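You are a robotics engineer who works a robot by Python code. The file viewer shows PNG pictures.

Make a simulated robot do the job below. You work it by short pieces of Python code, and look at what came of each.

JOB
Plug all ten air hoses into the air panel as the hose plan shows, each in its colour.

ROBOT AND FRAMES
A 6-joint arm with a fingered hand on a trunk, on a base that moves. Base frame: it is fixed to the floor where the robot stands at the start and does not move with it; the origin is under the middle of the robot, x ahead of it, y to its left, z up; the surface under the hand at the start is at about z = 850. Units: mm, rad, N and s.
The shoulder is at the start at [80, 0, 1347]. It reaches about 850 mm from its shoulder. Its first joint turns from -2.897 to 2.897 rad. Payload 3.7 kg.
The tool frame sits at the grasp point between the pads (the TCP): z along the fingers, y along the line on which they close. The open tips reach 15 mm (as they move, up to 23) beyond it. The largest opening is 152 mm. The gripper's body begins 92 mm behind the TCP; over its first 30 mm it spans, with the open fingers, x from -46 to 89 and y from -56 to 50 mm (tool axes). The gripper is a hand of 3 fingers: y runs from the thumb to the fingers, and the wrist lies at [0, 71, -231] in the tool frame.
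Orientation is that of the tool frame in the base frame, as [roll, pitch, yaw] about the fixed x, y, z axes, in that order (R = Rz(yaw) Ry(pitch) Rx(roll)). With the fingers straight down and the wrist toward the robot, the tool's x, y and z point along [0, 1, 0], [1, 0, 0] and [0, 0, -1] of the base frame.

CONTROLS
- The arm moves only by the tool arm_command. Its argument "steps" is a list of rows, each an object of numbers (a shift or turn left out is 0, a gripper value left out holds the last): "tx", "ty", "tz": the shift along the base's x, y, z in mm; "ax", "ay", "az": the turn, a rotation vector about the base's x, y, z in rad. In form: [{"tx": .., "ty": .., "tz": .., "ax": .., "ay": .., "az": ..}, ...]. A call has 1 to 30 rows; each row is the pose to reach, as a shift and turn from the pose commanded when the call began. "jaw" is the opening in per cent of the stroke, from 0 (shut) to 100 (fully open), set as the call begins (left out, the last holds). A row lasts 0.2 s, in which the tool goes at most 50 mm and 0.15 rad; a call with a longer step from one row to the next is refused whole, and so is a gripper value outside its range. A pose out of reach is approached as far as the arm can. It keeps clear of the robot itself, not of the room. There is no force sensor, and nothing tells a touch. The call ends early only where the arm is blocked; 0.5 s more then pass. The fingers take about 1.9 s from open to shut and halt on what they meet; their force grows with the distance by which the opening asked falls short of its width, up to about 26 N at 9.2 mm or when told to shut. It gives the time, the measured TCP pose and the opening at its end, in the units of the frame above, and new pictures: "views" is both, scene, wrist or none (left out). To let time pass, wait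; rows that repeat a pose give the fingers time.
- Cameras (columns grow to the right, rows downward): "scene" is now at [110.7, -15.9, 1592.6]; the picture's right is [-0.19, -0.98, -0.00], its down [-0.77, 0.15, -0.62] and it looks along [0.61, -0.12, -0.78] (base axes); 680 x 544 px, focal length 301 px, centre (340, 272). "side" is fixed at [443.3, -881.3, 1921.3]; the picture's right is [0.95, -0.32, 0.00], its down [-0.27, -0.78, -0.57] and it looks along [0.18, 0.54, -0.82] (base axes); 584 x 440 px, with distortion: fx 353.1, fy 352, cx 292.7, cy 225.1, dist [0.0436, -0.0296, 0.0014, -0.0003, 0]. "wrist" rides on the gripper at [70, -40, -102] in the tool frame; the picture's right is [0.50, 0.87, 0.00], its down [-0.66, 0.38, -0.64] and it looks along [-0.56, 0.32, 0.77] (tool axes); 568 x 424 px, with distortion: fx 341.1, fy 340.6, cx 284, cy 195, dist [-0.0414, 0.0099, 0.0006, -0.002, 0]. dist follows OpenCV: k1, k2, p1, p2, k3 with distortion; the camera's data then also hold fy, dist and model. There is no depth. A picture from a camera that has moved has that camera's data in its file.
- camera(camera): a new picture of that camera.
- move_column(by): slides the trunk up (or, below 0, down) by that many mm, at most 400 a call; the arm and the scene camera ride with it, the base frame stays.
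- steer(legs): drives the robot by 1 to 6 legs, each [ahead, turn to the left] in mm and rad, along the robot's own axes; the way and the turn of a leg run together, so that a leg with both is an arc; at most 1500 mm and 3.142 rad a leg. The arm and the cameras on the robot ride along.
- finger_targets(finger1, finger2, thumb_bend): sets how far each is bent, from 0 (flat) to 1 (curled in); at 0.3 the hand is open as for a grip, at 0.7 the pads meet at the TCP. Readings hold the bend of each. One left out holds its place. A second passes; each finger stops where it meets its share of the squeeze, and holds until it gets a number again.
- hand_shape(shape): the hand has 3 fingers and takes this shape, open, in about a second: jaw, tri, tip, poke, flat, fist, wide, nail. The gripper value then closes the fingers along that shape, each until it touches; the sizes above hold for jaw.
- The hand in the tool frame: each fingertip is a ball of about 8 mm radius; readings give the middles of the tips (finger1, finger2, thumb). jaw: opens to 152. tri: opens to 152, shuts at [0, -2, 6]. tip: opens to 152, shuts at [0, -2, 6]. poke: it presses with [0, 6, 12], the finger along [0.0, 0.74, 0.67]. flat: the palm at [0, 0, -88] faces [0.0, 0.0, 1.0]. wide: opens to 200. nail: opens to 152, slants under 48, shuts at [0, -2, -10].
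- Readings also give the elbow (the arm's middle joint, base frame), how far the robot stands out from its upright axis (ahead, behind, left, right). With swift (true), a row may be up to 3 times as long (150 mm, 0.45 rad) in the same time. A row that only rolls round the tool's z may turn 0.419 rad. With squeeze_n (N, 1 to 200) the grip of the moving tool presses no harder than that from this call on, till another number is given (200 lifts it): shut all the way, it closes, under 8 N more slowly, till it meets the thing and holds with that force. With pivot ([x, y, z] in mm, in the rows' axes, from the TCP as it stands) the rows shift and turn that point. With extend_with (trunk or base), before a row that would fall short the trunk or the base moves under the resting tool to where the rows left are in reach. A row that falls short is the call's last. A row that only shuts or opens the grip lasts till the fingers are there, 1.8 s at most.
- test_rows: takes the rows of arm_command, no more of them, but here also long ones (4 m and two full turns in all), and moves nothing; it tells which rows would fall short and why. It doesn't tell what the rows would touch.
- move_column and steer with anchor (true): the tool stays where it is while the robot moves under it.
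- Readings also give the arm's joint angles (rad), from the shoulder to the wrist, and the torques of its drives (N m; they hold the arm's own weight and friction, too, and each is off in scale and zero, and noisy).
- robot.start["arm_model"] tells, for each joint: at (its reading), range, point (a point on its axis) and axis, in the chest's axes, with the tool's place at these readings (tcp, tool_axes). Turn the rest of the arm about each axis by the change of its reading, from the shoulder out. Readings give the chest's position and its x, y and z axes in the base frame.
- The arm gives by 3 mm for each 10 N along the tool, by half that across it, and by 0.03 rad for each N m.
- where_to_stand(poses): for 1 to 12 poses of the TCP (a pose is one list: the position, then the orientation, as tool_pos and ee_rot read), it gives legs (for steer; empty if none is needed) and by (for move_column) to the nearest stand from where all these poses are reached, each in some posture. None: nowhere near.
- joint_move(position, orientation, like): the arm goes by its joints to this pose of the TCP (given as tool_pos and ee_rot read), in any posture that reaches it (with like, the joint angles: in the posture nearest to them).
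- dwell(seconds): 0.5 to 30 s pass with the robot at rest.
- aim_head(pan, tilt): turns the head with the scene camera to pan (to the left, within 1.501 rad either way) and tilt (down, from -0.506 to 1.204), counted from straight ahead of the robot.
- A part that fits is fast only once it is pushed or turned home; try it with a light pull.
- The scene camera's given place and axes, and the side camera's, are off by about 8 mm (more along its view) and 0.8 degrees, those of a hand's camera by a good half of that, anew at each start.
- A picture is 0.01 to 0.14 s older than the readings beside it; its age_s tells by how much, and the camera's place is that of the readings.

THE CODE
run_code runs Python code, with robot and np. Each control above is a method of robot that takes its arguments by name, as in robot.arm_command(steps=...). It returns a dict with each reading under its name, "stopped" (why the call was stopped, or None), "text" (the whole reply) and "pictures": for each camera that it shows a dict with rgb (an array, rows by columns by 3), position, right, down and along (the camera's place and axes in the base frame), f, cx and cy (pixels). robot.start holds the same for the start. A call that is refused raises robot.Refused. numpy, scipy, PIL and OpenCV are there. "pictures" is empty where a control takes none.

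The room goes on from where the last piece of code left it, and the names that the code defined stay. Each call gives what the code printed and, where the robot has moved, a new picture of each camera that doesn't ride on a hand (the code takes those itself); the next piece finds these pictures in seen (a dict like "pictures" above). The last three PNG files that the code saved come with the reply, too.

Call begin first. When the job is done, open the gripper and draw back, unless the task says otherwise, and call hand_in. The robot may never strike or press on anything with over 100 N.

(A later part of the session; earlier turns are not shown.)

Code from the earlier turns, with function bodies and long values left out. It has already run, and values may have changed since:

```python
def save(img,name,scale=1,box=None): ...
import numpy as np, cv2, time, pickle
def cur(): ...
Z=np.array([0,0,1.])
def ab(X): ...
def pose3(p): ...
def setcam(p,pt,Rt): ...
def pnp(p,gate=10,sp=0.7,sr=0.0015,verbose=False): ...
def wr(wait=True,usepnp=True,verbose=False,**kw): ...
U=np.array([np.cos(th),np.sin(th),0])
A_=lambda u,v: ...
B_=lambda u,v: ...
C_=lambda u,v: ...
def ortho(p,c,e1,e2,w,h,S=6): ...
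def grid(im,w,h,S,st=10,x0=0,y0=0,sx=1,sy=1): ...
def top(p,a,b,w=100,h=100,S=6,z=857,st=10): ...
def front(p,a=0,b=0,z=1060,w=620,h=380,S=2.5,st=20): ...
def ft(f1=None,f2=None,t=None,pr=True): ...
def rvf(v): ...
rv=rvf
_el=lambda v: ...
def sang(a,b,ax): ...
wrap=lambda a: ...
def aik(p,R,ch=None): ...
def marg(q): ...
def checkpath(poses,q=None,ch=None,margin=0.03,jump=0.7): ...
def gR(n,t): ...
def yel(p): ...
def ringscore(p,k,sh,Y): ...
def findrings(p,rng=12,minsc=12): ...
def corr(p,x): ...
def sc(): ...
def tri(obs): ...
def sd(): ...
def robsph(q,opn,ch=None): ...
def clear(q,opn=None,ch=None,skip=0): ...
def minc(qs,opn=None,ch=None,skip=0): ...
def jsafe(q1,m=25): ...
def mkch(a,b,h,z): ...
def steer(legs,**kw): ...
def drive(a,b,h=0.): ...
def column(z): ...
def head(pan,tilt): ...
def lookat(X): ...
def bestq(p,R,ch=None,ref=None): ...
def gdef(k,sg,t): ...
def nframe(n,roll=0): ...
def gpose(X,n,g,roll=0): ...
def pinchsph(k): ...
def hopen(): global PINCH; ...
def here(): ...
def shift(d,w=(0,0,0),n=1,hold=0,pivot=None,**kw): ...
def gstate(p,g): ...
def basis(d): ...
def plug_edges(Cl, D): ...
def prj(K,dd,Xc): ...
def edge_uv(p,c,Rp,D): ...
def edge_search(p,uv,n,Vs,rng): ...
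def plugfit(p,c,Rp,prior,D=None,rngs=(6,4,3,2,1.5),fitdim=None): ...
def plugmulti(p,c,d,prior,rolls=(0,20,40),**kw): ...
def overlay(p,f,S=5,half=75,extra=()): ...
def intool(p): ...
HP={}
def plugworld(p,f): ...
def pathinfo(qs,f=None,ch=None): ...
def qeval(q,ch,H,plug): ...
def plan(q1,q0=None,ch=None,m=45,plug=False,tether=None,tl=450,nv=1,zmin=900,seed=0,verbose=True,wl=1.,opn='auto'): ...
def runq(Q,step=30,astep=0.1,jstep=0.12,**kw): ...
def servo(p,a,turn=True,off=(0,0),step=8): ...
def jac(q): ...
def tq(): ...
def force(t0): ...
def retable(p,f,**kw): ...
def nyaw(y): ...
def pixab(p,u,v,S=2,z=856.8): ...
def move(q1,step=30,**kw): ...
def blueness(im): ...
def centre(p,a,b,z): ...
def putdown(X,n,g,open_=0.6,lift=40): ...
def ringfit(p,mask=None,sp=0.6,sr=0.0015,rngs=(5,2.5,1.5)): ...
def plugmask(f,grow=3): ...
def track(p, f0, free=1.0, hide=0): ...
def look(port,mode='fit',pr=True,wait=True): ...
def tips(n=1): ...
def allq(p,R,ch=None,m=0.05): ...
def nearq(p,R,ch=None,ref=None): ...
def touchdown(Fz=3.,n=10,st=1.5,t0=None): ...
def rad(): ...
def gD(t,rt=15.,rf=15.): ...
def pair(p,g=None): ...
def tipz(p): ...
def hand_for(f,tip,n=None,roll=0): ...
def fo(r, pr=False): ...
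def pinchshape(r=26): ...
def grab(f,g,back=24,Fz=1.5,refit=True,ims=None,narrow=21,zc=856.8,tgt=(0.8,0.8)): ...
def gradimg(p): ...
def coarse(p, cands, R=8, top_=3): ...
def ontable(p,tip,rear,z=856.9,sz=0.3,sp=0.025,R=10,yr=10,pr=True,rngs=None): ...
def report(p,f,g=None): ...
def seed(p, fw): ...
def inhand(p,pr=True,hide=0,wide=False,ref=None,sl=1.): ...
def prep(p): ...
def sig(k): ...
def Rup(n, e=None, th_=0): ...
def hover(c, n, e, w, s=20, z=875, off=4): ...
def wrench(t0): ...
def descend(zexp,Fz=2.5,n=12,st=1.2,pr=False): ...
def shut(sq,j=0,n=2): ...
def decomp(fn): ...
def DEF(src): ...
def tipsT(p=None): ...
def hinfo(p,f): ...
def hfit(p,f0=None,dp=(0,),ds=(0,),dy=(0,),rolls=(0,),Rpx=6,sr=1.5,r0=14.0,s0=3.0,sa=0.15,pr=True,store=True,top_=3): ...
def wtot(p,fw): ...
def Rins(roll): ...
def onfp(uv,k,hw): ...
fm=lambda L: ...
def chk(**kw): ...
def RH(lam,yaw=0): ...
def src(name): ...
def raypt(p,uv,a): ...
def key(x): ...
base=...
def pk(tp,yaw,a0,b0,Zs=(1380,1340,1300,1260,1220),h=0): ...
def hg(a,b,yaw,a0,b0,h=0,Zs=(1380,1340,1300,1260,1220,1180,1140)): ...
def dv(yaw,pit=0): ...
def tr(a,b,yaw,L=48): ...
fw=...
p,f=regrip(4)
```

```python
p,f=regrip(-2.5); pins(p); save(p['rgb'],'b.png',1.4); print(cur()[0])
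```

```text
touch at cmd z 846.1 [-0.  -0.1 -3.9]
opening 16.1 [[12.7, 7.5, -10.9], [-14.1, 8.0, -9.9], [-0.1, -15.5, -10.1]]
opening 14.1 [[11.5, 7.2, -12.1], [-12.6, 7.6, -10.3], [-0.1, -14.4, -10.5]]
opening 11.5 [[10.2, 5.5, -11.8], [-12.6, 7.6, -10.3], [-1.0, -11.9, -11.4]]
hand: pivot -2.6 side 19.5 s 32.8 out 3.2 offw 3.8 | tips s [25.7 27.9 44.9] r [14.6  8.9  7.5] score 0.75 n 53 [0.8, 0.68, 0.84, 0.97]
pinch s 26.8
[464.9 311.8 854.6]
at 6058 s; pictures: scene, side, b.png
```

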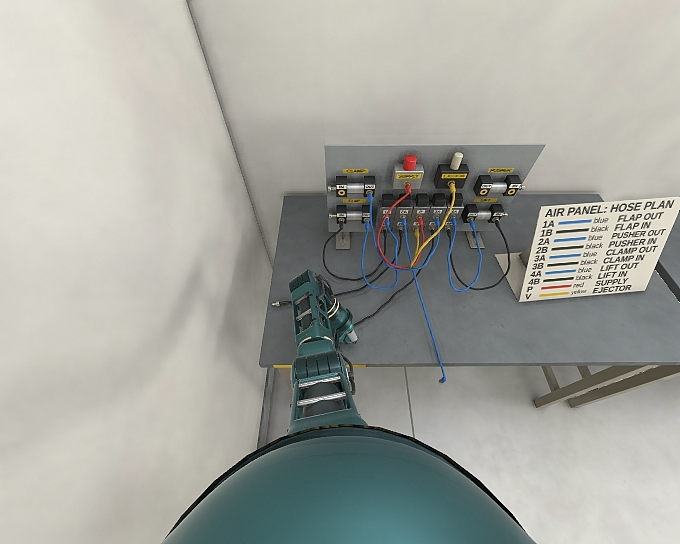

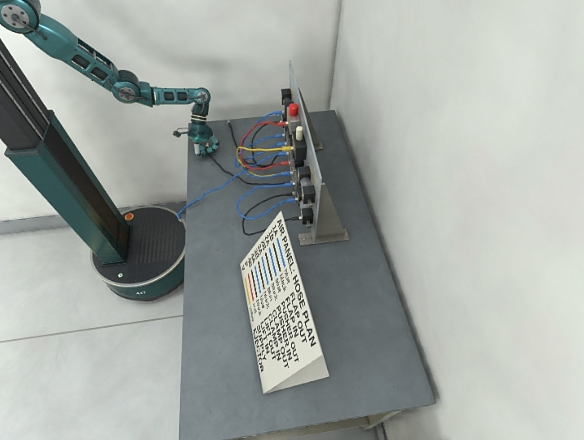

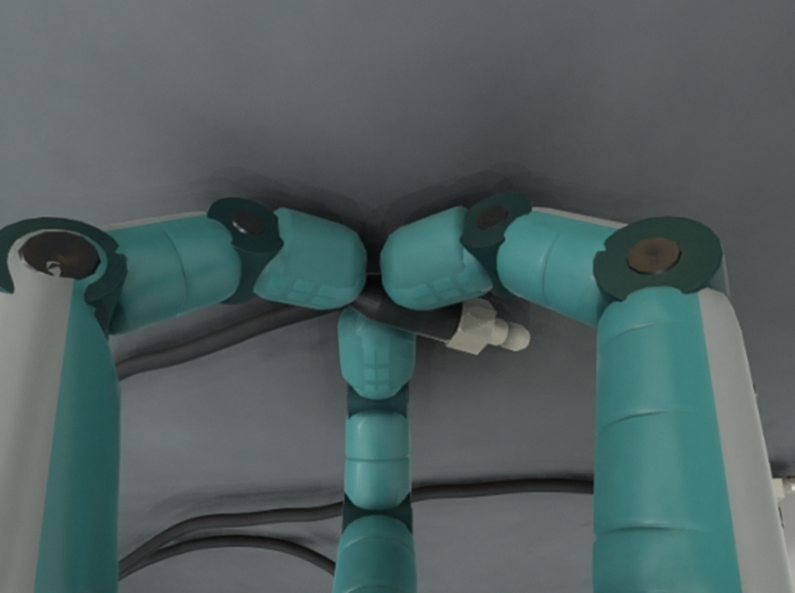

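```python
p,f=regrip(-5.5); pins(p); save(p['rgb'],'b.png',1.4); print(cur()[0])
```

```text
touch at cmd z 844.9 [ 0.6 -0.2 -4.9]
opening 18.2 [[11.5, 7.1, -10.6], [-14.9, 8.0, -11.4], [0.5, -17.7, -11.3]]
opening 13.2 [[9.9, 6.3, -10.5], [-15.6, 9.7, -9.7], [-0.4, -14.7, -11.2]]
opening 10.2 [[8.1, 5.6, -11.5], [-15.6, 9.7, -9.7], [-0.1, -12.0, -11.1]]
hand: pivot -3.9 side 7.5 s 25.6 out 2.7 offw 4.4 | tips s [17.3 22.7 36.7] r [12.8 11.1 12.3] score 0.65 n 38 [0.75, 0.61, 0.89, 0.09]
pinch s 20.0
[467.8 316.4 854.4]
at 6071 s; pictures: scene, side, b.png
```

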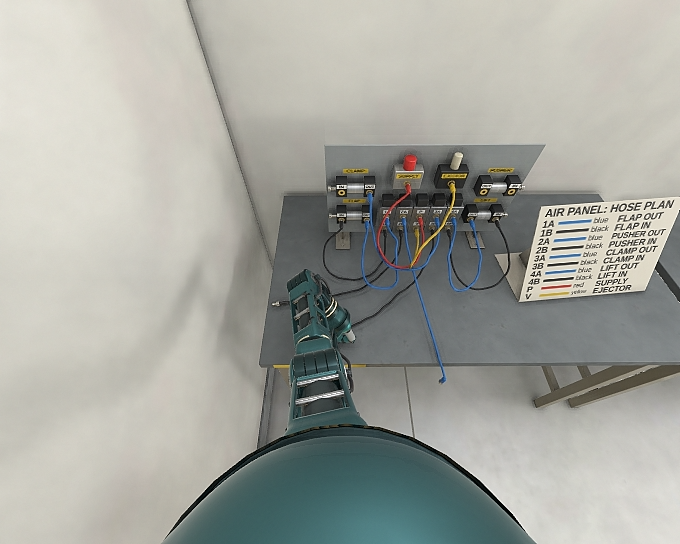

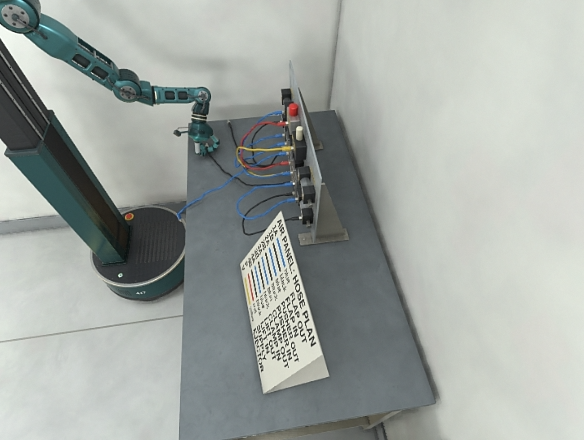

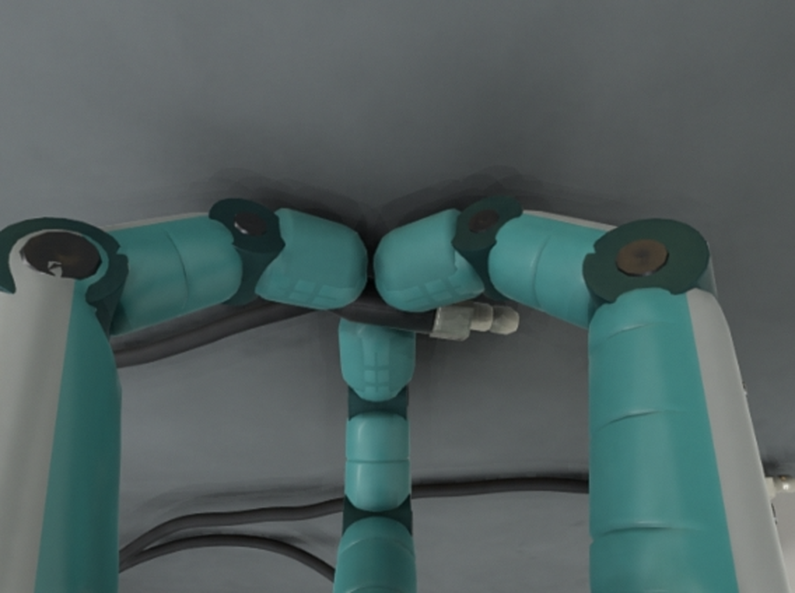

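```python
p,f=regrip(1.5); pins(p); save(p['rgb'],'b.png',1.4); print(cur()[0])
```

```text
touch at cmd z 846.1 [ 0.8 -0.4 -5.6]
opening 17.4 [[13.4, 6.6, -11.3], [-14.3, 8.5, -10.6], [0.0, -15.8, -10.7]]
opening 13.8 [[10.9, 6.0, -12.6], [-13.9, 8.2, -10.0], [0.3, -13.4, -10.8]]
opening 11.0 [[9.5, 4.4, -12.2], [-14.7, 7.4, -9.5], [-0.3, -11.2, -12.3]]
hand: pivot -6.0 side 10.6 s 28.7 out 1.7 offw 3.7 | tips s [21.  26.4 38.8] r [13.2 10.8  9.7] score 0.67 n 41 [0.75, 0.45, 0.97, 0.0]
pinch s 23.7
[466.2 314.8 853.9]
at 6084 s; pictures: scene, side, b.png
```

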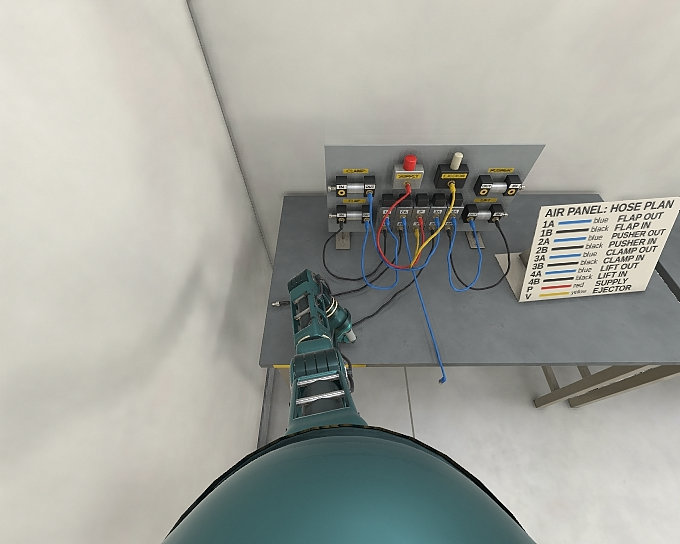

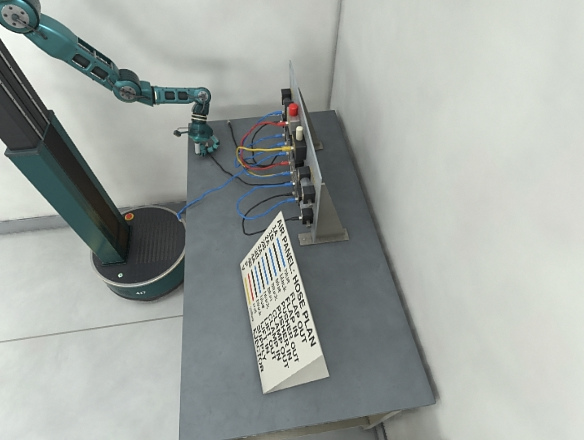

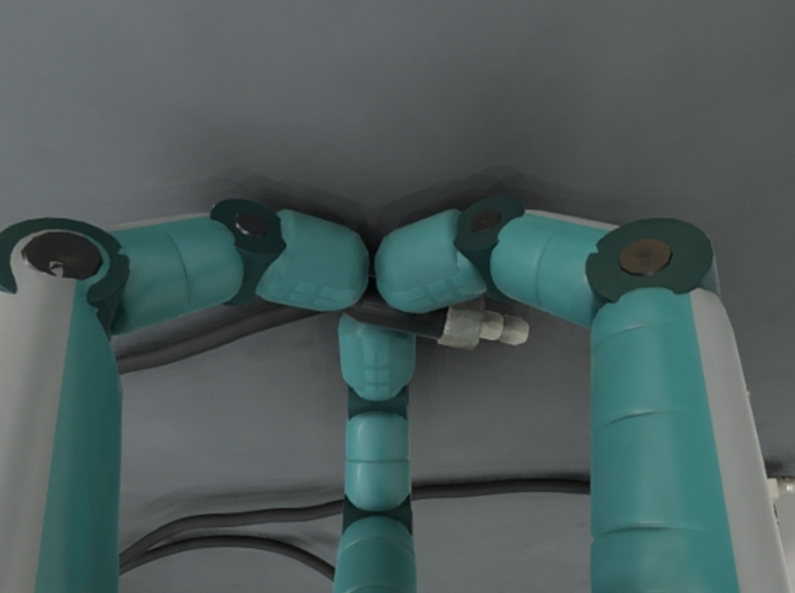

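```python
roll=-5
Rp=rv(U*np.radians(roll))@RH(56,0)
w=[((-325,270,900),dv(95,0)),((-308,275,975),dv(80,8)),((-265,285,1055),dv(55,10)),((-200,282,1110),dv(28,5)),((-125,262,1130),dv(0,0))]
with loops(): ps=plugplan(w,dev=(0,15,30),cm=10,last=Rp)
if ps:
    r=via(ps,go=False); print(r[0]); 
    with loops(): print(minc(r[1][1:],12))
```

```text
[-325.  270.  900.] dev 15 q [-0.32  0.07  1.54 -0.69 -1.64 -0.53] qm 0.37 z-axis [ 0.59 -0.08 -0.81]
[-308.  275.  975.] dev 0 q [-0.43 -0.02  1.74 -0.86 -1.63 -0.27] qm 0.34 z-axis [ 0.81 -0.17 -0.56]
[-265.  285. 1055.] dev 15 q [-0.53  0.13  1.67 -0.99 -1.73  0.16] qm 0.28 z-axis [ 0.89 -0.38 -0.26]
[-200.  282. 1110.] dev 30 q [-0.47  0.46  1.42 -0.98 -1.91  0.19] qm 0.10 z-axis [ 0.78 -0.55 -0.3 ]
[-125.  262. 1130.] dev 0 q [-0.07  0.59  1.56 -0.11 -1.88  0.  ] qm 0.13 z-axis [ 0.83 -0.05 -0.56]
True
(np.float64(-2.074799636373541), 'table')
at 6084 s; pictures: none, as the robot has not moved
```

```python
via(ps[:3],step=11,astep=0.06)
p,f=hchk(); pins(p); save(p['rgb'],'b.png',1.2); zoomside()
```

```text
hand: pivot -7.2 side 9.2 s 28.9 out 3.3 offw 5.5 | tips s [21.4 26.5 38.9] r [14.3  9.  12.7] score 0.62 n 48 [0.69, 0.51, 0.78, 0.99]
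pinch s 23.9
at 6090 s; pictures: scene, side, b.png, z.png
```

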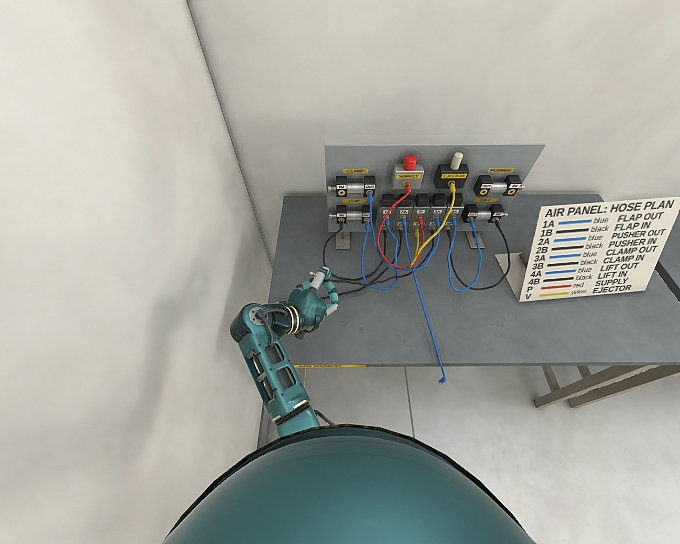

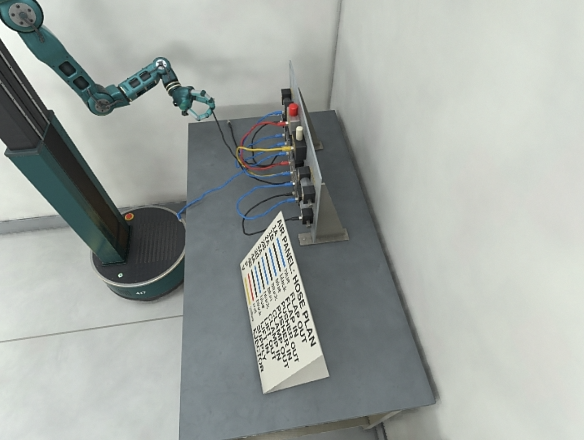

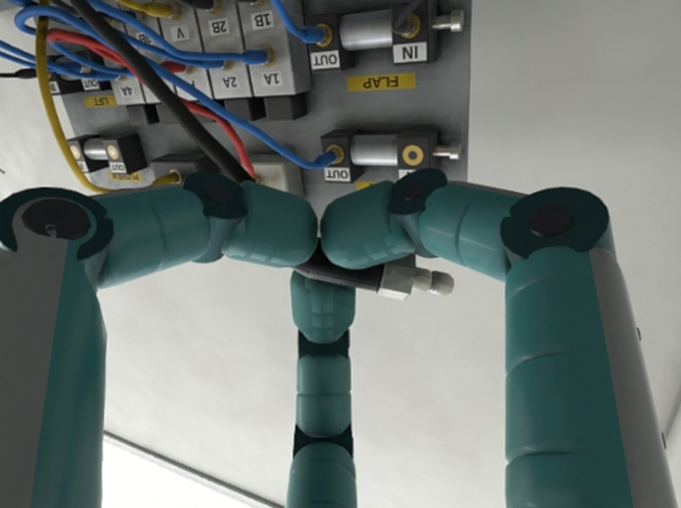

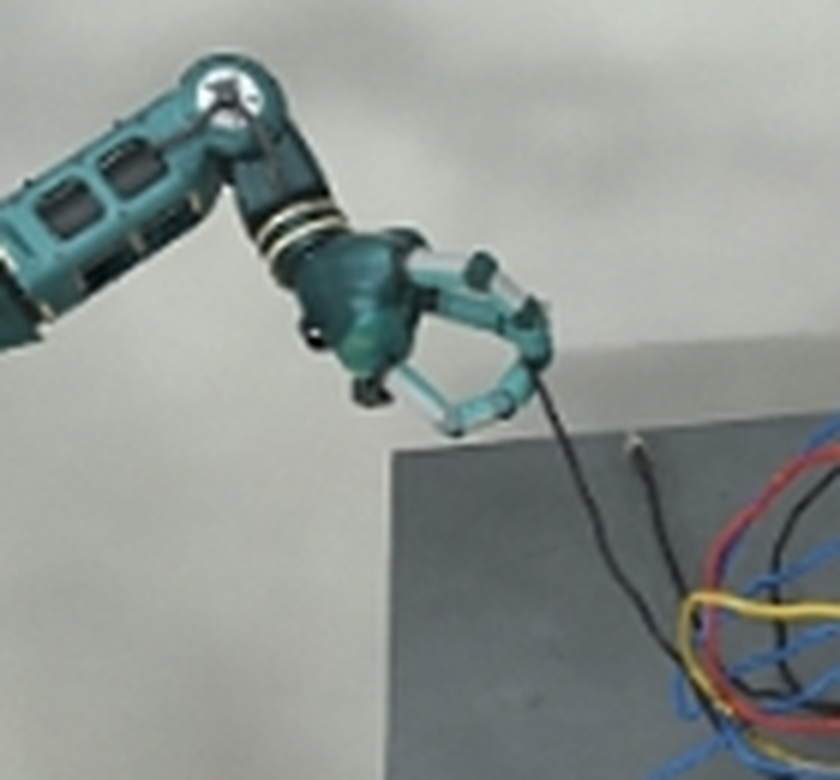

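```python
via(ps[3:],step=10,astep=0.05)
p,f=hchk(); pins(p); save(p['rgb'],'b.png',1.2); zoomside()
```

```text
hand: pivot -8.4 side 9.6 s 28.9 out 3.1 offw 4.7 | tips s [21.5 26.5 38.9] r [13.6  9.7 12. ] score 0.75 n 49 [0.84, 0.71, 0.8, 0.4]
pinch s 24.0
at 6096 s; pictures: scene, side, b.png, z.png
```

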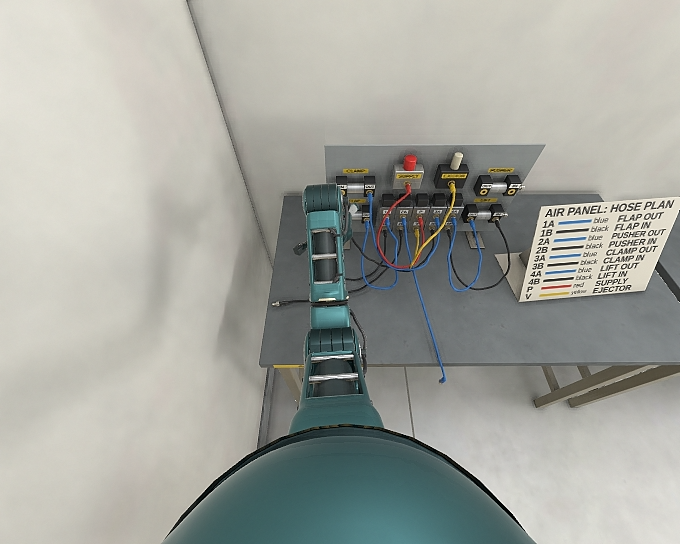

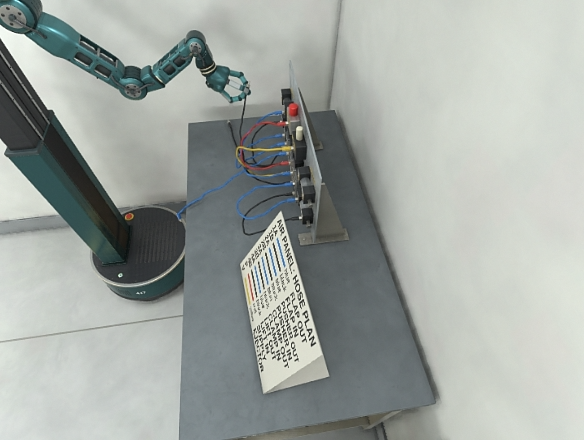

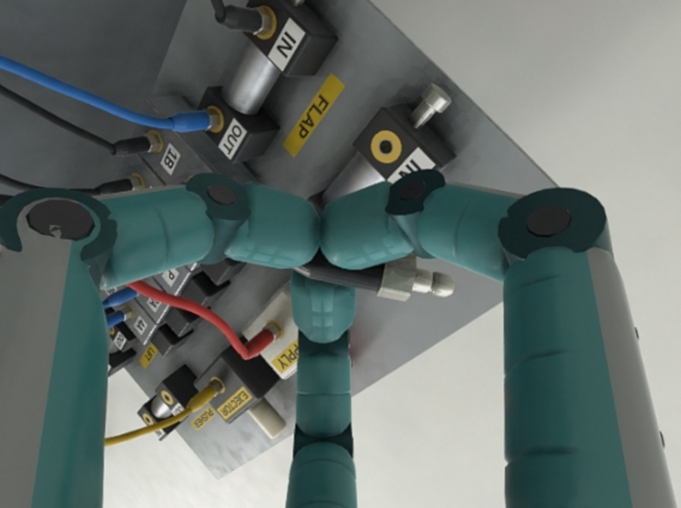

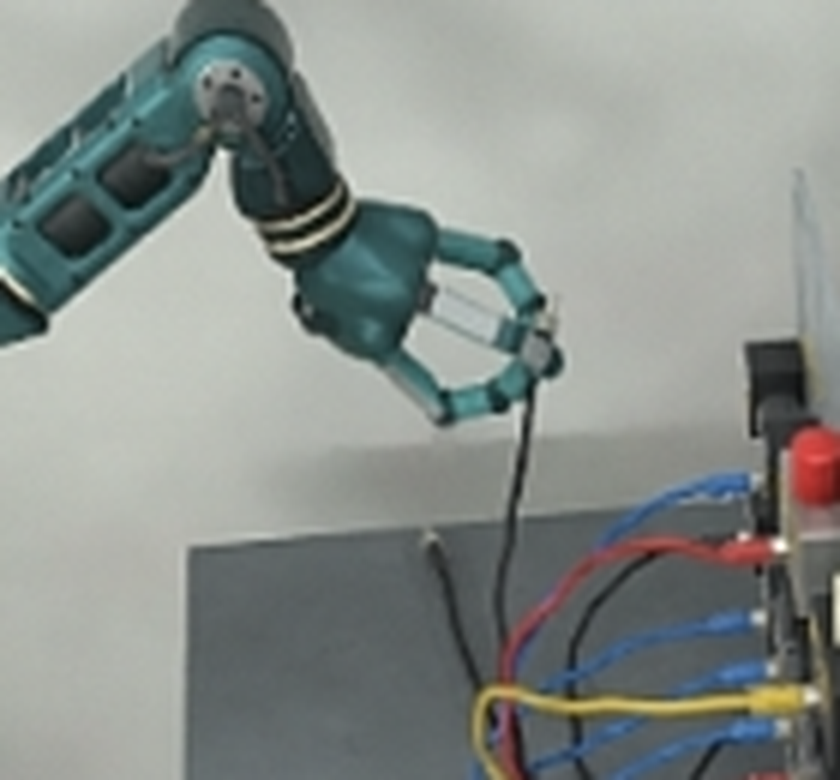

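```python
toa(-785,True)
p,f=topinch(t=0.42); HP['f']=f; save(p['rgb'],'b.png',1.2)
o=beststand('CI',(-15,-8,0,8),lam0s=(42,44),As=range(-810,-740,10))
```

```text
opening 8.0 [[8.3, 4.9, -11.7], [-14.8, 8.5, -8.9], [-0.3, -10.7, -11.7]]
{'thumb_bend': 0.42} bend [0.74, 0.7, 0.38] tips [[9.0, 5.0, -11.0], [-14.5, 9.5, -6.7], [0.3, -53.5, 2.6]] open 44.6
pinch: phi -6.1 side 4.8 s 22.8 out 0.8 ox -0.5 gap 24.3 score 0.68
[(0.09, -770, 8, 44), (0.09, -770, 0, 44), (0.06, -770, -8, 44), (0.03, -770, 8, 42), (0.03, -770, 0, 42)]
at 6100 s; pictures: scene, side, b.png
```

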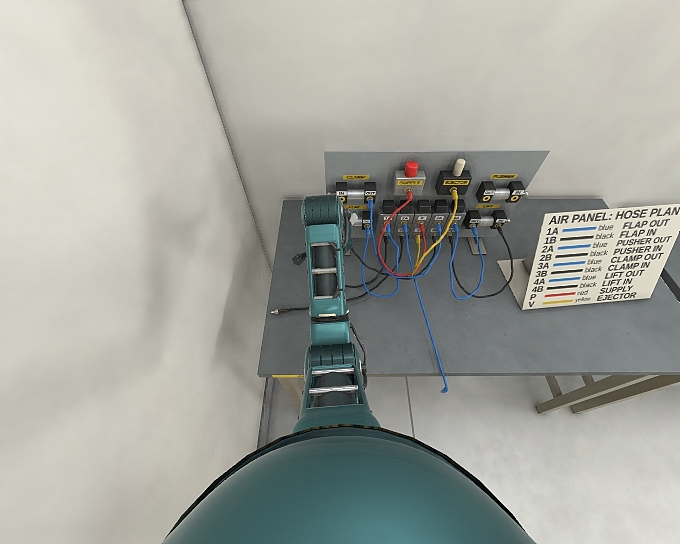

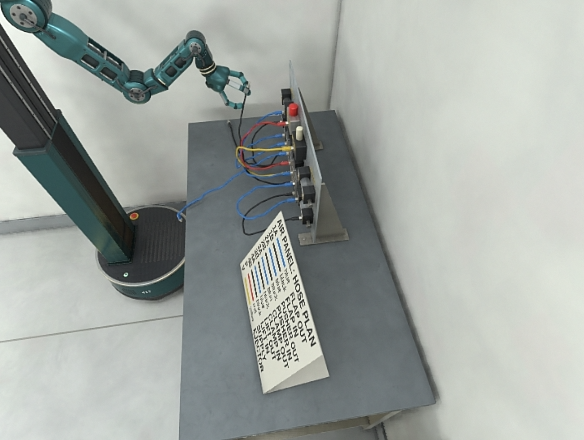

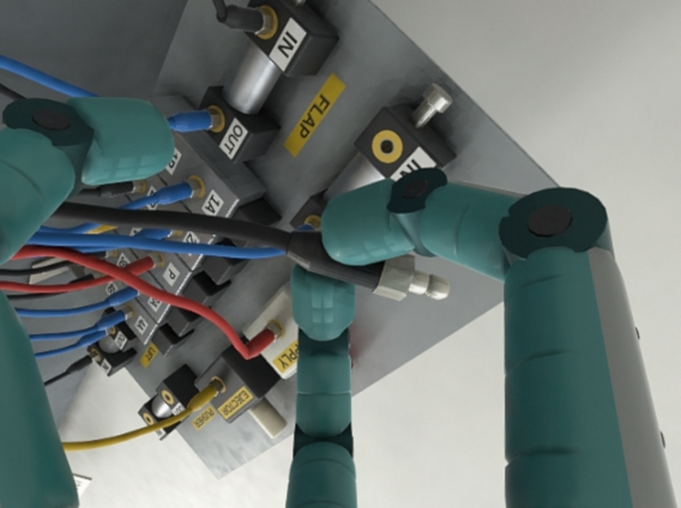

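```python
ft(t=0.3)
o=beststand('CI',(-8,0,8),lam0s=(44,46,48),As=range(-790,-750,5))
print(src('enter')); print(src('plan_entry'))
```

```text
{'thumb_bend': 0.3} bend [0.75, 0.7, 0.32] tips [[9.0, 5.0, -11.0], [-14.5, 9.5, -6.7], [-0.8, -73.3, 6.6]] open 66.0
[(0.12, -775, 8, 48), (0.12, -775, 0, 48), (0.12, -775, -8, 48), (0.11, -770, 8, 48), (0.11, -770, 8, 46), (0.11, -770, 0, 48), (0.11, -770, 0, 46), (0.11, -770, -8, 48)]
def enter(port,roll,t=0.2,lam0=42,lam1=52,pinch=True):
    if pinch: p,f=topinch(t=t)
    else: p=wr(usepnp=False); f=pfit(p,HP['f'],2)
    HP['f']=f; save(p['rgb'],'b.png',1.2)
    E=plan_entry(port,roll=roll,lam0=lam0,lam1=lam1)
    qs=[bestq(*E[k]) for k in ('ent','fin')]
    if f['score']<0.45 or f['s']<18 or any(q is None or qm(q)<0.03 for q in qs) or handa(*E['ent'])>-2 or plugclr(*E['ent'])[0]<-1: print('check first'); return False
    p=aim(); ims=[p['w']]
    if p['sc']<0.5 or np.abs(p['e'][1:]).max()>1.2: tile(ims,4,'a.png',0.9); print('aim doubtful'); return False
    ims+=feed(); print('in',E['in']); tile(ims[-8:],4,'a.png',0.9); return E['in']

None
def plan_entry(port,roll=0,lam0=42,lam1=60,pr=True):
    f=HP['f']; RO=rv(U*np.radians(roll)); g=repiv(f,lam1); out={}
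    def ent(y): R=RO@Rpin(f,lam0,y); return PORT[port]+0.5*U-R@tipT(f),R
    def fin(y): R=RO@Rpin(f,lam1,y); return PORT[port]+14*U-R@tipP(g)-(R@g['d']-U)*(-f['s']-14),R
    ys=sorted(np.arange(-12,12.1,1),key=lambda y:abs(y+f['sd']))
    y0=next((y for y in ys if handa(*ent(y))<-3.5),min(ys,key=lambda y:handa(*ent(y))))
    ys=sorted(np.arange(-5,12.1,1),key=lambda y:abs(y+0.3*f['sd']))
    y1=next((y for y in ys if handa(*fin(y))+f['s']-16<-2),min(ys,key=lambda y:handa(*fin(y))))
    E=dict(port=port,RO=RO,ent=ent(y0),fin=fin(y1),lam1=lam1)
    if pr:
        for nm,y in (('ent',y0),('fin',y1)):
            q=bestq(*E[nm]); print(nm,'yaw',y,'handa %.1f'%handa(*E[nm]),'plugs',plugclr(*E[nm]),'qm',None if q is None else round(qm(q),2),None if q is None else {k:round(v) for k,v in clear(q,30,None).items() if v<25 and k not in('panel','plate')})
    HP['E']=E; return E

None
at 6101 s; pictures: scene, side
```

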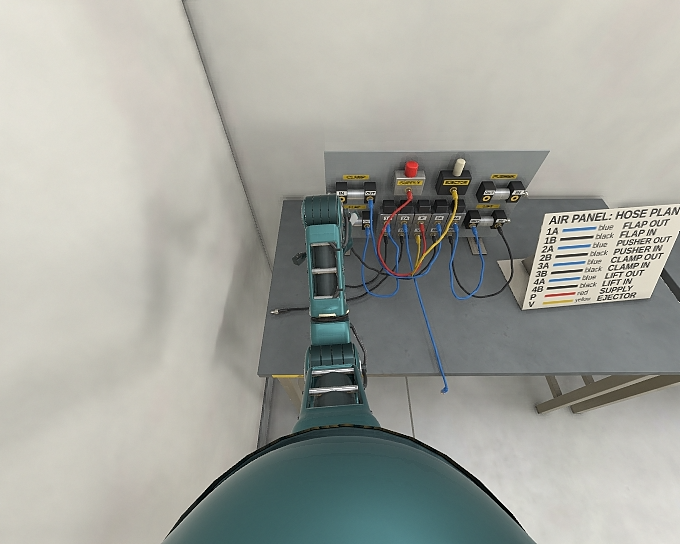

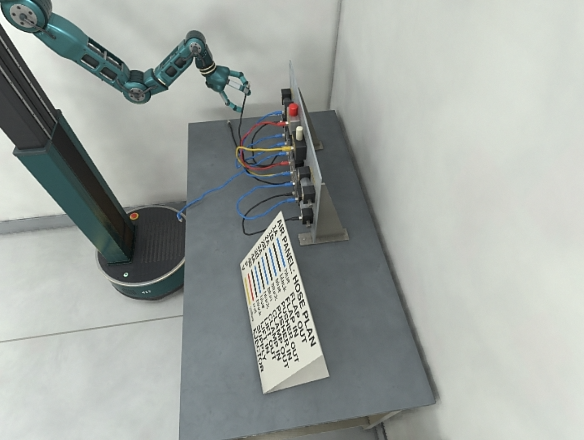

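```python
toa(-768,True); print(base())
ok=insert('CI',0,pinch=False,lam0=44); print(ok)
```

```text
(np.float64(-765.7570122870759), np.float64(249.8671431734915), np.float64(-0.004523770906135649), np.float64(1465.5))
pinch: phi -6.1 side 4.8 s 22.8 out 0.7 ox -0.5 gap 24.3 score 0.69
ent yaw 4.0 handa -3.6 plugs (np.float64(14.2), 'CO', 'f1.2') qm 0.15 {}
fin yaw 1.0 handa -9.0 plugs (np.float64(22.0), 'FI', 'f2.0') qm 0.43 {}
  ball [-9.6  1.3 -1. ] yaw 7.5 pitch 49.0 phi -5.1 score 0.68 rings 134
  ball [-4.8  0.1  0.3] yaw 7.4 pitch 49.0 phi -5.0 score 0.71 rings 138
  feed [-1.7  0.   1.2] F [ 0.  -0.1 -0. ] phi -5.0 sd 4.7
  feed [-0.6  0.4  0.6] F [-0.2 -0.   0.6] phi -5.4 sd 5.4
  feed [-0.1 -0.1  0.8] F [ 0.  -0.   0.3] phi -6.1 sd 4.6
  feed [ 0.3 -0.6  0.9] F [2.9 0.3 2.6] phi -7.0 sd 5.4
in True
  arc [-21.9  -4.4 -22.8] |32.0| th 50 F [2.8 0.8 4. ] Fa 4.9 Fp 0.5 gap 23.6
  arc [-23.7  -3.7 -21.1] |31.9| th 46 F [2.7 0.9 4.4] Fa 5.1 Fp 1.2 gap 23.6
  arc [-25.7  -3.3 -18.5] |31.8| th 40 F [2.5 0.7 4.2] Fa 4.6 Fp 1.6 gap 23.6
  arc [-27.4  -2.5 -15.9] |31.8| th 35 F [3.1 0.6 3.6] Fa 4.6 Fp 1.2 gap 23.6
  arc [-28.8  -2.1 -13.4] |31.9| th 30 F [3.6 0.1 3.5] Fa 4.8 Fp 1.3 gap 23.6
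  arc [-29.6  -1.7  -9.4] |31.1| th 23 F [-0.  -0.2  0.1] Fa 0.0 Fp 0.2 gap 23.6
  ball lost?
pinch [-29.8  -1.6  -9.5] dep 6.7 F [-2.   0.2  2.4] gap 23.6
True
at 6124 s; pictures: scene, side, a.png, c.png, d.png
```

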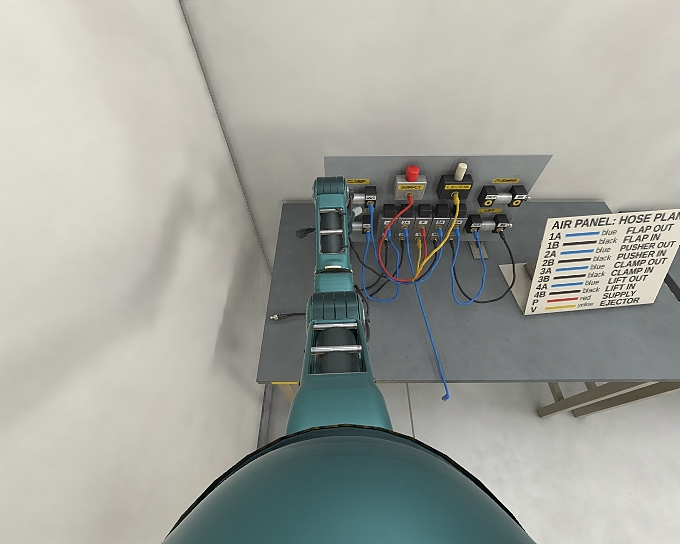

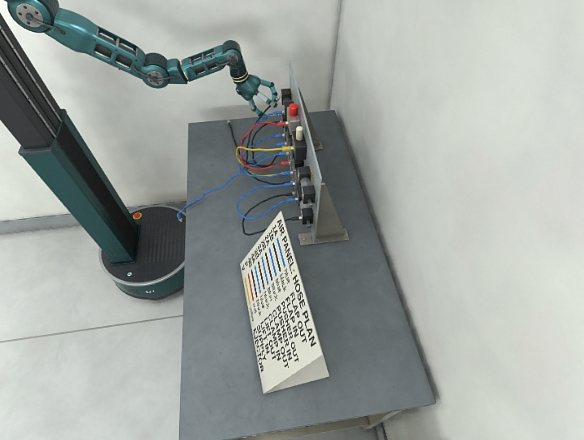

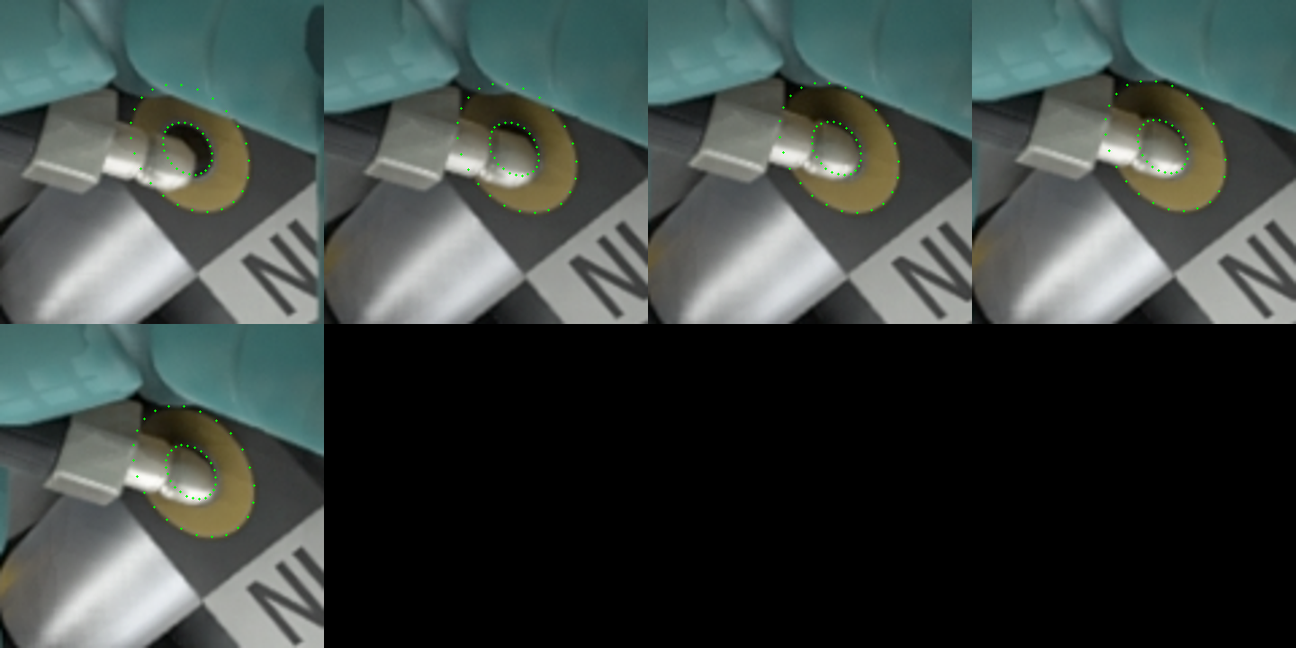

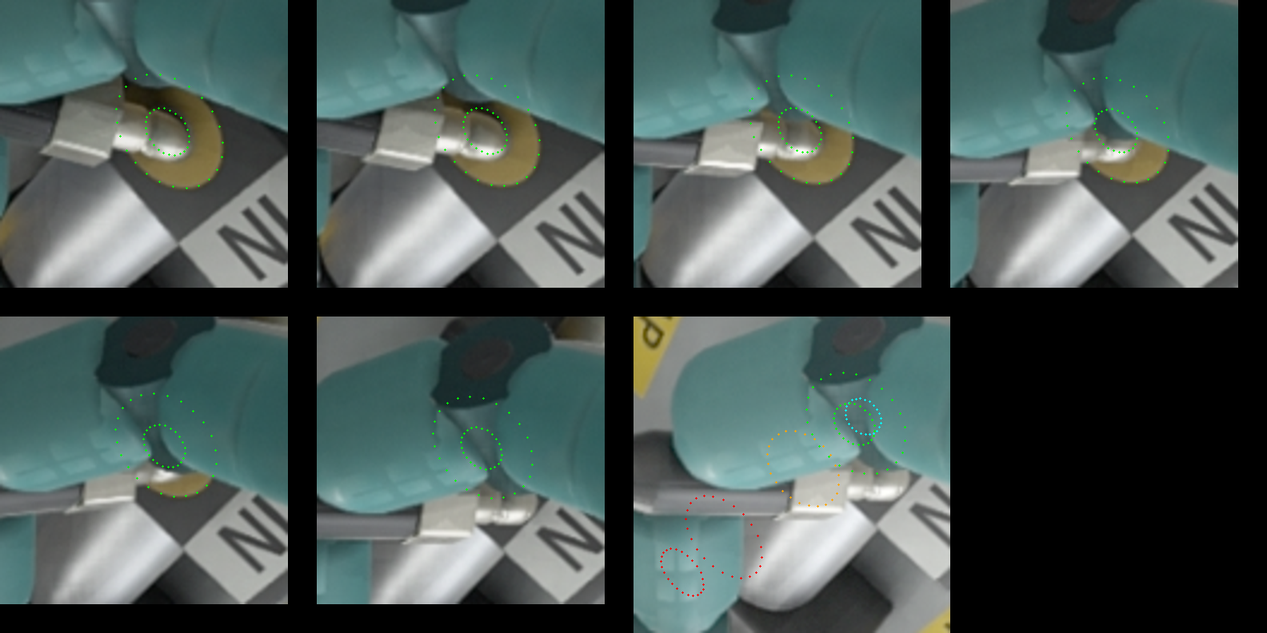

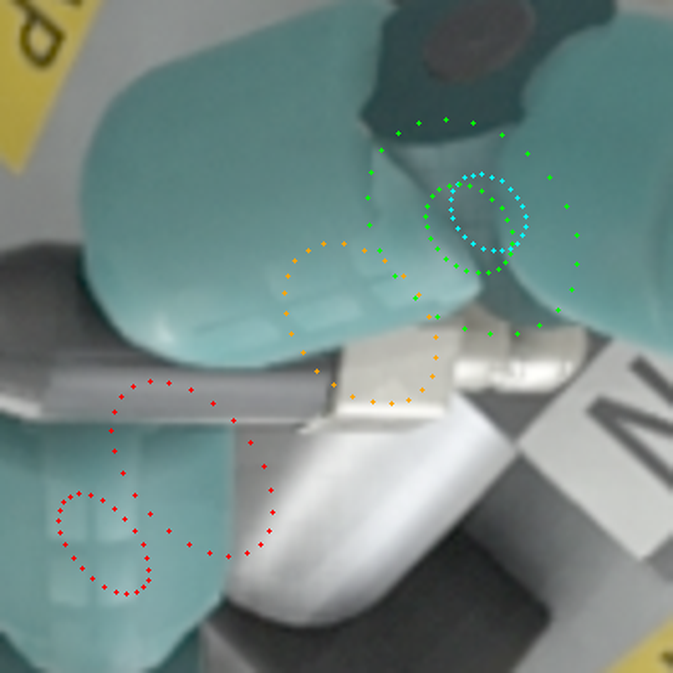

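```python
shift(-25*U-4*Z,n=4,hold=1)
p=wr(usepnp=False); f=pfit(p,HP['f'],2); HP['f']=f; save(p['rgb'],'b.png',1.3)
for n in ('arc','feed','aim','pfit'): print(src(n))
```

```text
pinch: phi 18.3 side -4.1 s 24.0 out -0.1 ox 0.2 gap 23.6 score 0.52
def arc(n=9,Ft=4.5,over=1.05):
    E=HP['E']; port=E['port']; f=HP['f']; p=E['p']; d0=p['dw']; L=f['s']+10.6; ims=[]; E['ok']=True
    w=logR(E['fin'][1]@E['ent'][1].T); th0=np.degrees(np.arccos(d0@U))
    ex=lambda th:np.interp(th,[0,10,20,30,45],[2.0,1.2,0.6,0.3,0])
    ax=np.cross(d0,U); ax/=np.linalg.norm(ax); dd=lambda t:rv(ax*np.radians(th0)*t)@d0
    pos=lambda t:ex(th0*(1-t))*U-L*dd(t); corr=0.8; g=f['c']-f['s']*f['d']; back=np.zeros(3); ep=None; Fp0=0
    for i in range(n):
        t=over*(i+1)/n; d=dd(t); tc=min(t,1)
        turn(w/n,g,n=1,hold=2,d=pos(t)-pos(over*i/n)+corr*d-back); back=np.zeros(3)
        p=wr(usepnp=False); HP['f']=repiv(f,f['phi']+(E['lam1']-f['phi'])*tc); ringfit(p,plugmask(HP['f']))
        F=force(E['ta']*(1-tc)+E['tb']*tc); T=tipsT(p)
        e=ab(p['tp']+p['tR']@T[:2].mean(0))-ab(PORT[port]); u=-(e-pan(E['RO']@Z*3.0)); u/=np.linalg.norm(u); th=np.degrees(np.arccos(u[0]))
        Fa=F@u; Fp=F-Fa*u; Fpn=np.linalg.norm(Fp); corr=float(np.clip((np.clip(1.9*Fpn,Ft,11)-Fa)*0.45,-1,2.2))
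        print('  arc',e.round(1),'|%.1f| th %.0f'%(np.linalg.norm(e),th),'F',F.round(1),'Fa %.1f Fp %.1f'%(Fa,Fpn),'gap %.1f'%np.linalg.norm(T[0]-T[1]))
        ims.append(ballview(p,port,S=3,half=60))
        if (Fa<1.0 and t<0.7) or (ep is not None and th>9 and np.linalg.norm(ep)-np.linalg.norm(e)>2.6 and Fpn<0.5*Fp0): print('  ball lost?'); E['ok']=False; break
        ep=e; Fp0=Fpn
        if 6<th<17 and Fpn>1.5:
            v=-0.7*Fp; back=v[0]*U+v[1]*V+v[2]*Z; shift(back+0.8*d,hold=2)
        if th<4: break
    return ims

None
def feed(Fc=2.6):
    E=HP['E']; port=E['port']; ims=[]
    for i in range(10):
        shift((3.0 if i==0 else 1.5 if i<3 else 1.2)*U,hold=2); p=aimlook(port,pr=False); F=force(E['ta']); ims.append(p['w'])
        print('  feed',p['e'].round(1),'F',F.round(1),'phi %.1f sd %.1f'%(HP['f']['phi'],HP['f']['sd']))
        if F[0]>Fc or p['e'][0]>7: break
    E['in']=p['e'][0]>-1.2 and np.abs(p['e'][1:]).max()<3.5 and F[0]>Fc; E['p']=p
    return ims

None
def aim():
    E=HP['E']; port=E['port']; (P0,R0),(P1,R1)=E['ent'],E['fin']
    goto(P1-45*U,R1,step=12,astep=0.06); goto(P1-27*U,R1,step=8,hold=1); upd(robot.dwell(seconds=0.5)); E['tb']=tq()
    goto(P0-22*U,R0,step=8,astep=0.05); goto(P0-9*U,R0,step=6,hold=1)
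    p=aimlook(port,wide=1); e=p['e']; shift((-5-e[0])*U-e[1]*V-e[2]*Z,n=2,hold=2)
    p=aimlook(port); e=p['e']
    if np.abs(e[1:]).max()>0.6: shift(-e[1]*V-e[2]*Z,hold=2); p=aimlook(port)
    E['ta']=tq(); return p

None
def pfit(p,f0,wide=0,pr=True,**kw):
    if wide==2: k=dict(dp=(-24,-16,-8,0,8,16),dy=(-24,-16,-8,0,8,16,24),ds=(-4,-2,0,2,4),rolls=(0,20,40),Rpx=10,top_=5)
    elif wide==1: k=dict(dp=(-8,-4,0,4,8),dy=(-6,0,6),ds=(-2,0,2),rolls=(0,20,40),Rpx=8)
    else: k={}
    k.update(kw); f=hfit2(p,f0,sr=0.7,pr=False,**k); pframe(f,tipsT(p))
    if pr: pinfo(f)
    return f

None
at 6126 s; pictures: scene, side, b.png
```

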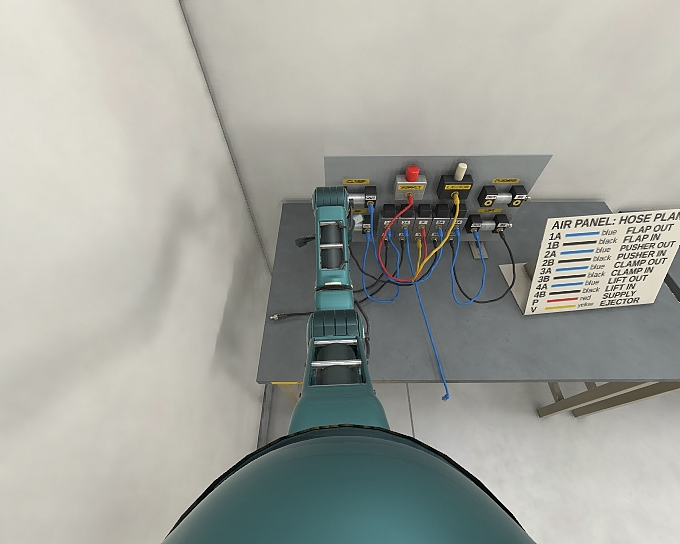

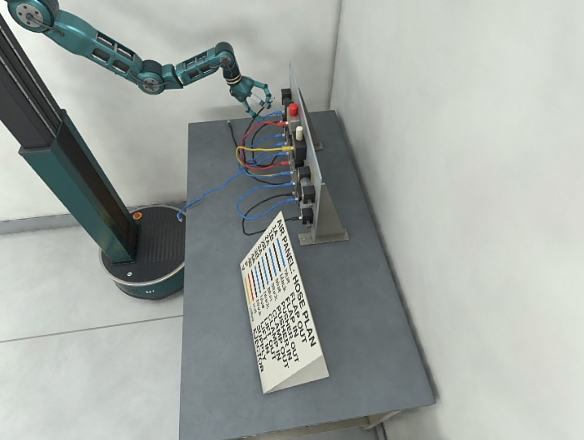

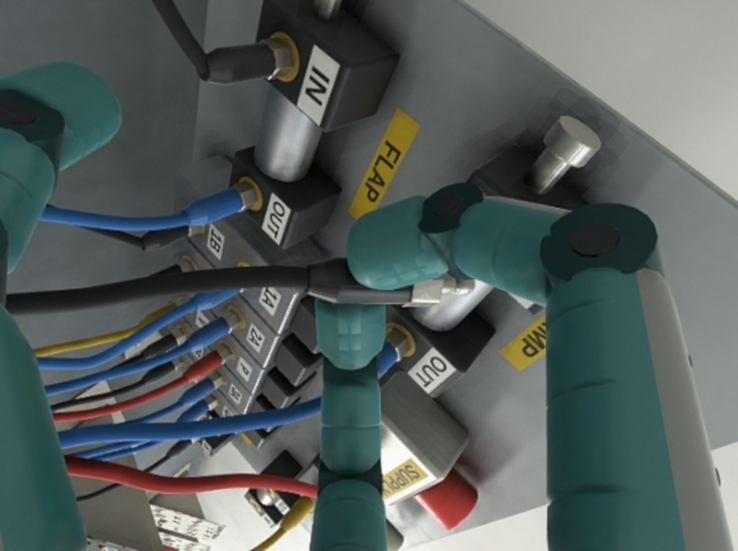

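```python
for n in ('aimlook','ballview','pstat','press','hfit2'):
    try: print(src(n))
    except Exception as e: print(n,e)
f=pfit(p,HP['f'],1); HP['f']=f
save(p['rgb'],'b.png',6,(220,170,390,270))
```

```text
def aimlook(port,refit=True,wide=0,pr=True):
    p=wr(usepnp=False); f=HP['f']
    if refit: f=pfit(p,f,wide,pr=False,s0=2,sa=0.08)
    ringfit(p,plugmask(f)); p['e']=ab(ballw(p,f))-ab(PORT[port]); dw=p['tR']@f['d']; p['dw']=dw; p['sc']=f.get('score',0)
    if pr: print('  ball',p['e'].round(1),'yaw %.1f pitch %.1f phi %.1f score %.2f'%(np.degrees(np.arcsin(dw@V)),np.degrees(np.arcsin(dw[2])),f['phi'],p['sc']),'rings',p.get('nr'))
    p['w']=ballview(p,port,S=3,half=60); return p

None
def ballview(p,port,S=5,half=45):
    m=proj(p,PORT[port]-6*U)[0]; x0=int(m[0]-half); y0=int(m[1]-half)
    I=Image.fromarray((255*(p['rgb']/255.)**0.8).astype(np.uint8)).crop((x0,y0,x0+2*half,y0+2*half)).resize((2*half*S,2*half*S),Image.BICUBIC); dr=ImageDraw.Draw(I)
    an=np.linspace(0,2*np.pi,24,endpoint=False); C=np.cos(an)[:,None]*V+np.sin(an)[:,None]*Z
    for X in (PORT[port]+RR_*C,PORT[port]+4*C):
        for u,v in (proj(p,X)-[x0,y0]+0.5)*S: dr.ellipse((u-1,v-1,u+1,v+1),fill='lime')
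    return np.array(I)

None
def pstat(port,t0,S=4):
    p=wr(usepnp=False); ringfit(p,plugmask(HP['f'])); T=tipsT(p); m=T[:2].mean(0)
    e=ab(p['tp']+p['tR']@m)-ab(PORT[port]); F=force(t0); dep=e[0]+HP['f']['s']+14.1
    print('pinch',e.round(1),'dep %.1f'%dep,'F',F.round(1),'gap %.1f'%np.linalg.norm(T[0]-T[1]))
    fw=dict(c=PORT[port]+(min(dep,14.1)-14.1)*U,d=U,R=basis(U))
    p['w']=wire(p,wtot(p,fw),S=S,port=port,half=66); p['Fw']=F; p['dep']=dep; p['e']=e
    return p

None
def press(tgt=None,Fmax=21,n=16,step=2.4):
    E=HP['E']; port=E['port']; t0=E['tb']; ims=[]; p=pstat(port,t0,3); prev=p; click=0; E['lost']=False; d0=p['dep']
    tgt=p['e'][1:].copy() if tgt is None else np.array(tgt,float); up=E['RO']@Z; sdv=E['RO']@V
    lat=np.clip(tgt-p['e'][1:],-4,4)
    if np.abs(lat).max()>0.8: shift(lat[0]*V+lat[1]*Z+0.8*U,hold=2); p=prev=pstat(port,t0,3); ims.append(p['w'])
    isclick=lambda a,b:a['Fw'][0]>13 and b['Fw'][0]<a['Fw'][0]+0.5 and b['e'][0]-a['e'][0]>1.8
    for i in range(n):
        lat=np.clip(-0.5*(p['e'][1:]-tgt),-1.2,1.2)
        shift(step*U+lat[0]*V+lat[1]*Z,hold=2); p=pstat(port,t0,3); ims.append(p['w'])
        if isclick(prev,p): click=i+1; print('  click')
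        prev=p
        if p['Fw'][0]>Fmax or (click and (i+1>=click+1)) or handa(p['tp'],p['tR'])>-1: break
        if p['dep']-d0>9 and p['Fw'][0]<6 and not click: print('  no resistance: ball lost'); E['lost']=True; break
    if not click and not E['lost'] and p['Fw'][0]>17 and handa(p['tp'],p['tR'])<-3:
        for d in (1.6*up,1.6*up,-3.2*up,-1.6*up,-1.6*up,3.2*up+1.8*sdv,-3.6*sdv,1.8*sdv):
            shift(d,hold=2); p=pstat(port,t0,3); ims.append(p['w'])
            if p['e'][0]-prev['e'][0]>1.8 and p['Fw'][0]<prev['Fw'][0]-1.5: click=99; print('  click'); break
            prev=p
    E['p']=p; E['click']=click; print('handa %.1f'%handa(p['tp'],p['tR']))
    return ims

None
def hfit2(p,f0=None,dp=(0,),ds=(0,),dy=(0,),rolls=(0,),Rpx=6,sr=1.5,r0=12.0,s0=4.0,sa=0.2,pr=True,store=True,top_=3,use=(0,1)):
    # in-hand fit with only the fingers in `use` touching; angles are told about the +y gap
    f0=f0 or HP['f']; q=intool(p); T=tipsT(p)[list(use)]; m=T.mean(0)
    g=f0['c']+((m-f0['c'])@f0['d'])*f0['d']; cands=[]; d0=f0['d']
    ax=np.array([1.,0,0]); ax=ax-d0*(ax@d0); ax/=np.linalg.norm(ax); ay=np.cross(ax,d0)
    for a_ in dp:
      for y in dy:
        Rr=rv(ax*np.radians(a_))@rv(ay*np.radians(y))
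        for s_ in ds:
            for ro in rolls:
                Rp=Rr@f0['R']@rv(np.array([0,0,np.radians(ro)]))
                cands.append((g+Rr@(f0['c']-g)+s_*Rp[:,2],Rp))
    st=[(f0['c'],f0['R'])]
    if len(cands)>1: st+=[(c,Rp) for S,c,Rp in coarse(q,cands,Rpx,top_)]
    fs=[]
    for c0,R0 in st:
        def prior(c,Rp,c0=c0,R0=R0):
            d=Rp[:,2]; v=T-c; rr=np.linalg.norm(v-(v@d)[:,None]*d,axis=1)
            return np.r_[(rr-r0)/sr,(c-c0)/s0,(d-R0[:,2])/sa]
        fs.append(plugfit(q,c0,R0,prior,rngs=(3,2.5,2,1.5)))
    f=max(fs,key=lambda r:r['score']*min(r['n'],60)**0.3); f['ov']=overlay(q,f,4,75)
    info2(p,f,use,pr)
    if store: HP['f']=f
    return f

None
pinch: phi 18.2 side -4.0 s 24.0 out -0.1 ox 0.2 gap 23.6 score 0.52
at 6126 s; pictures: b.png
```

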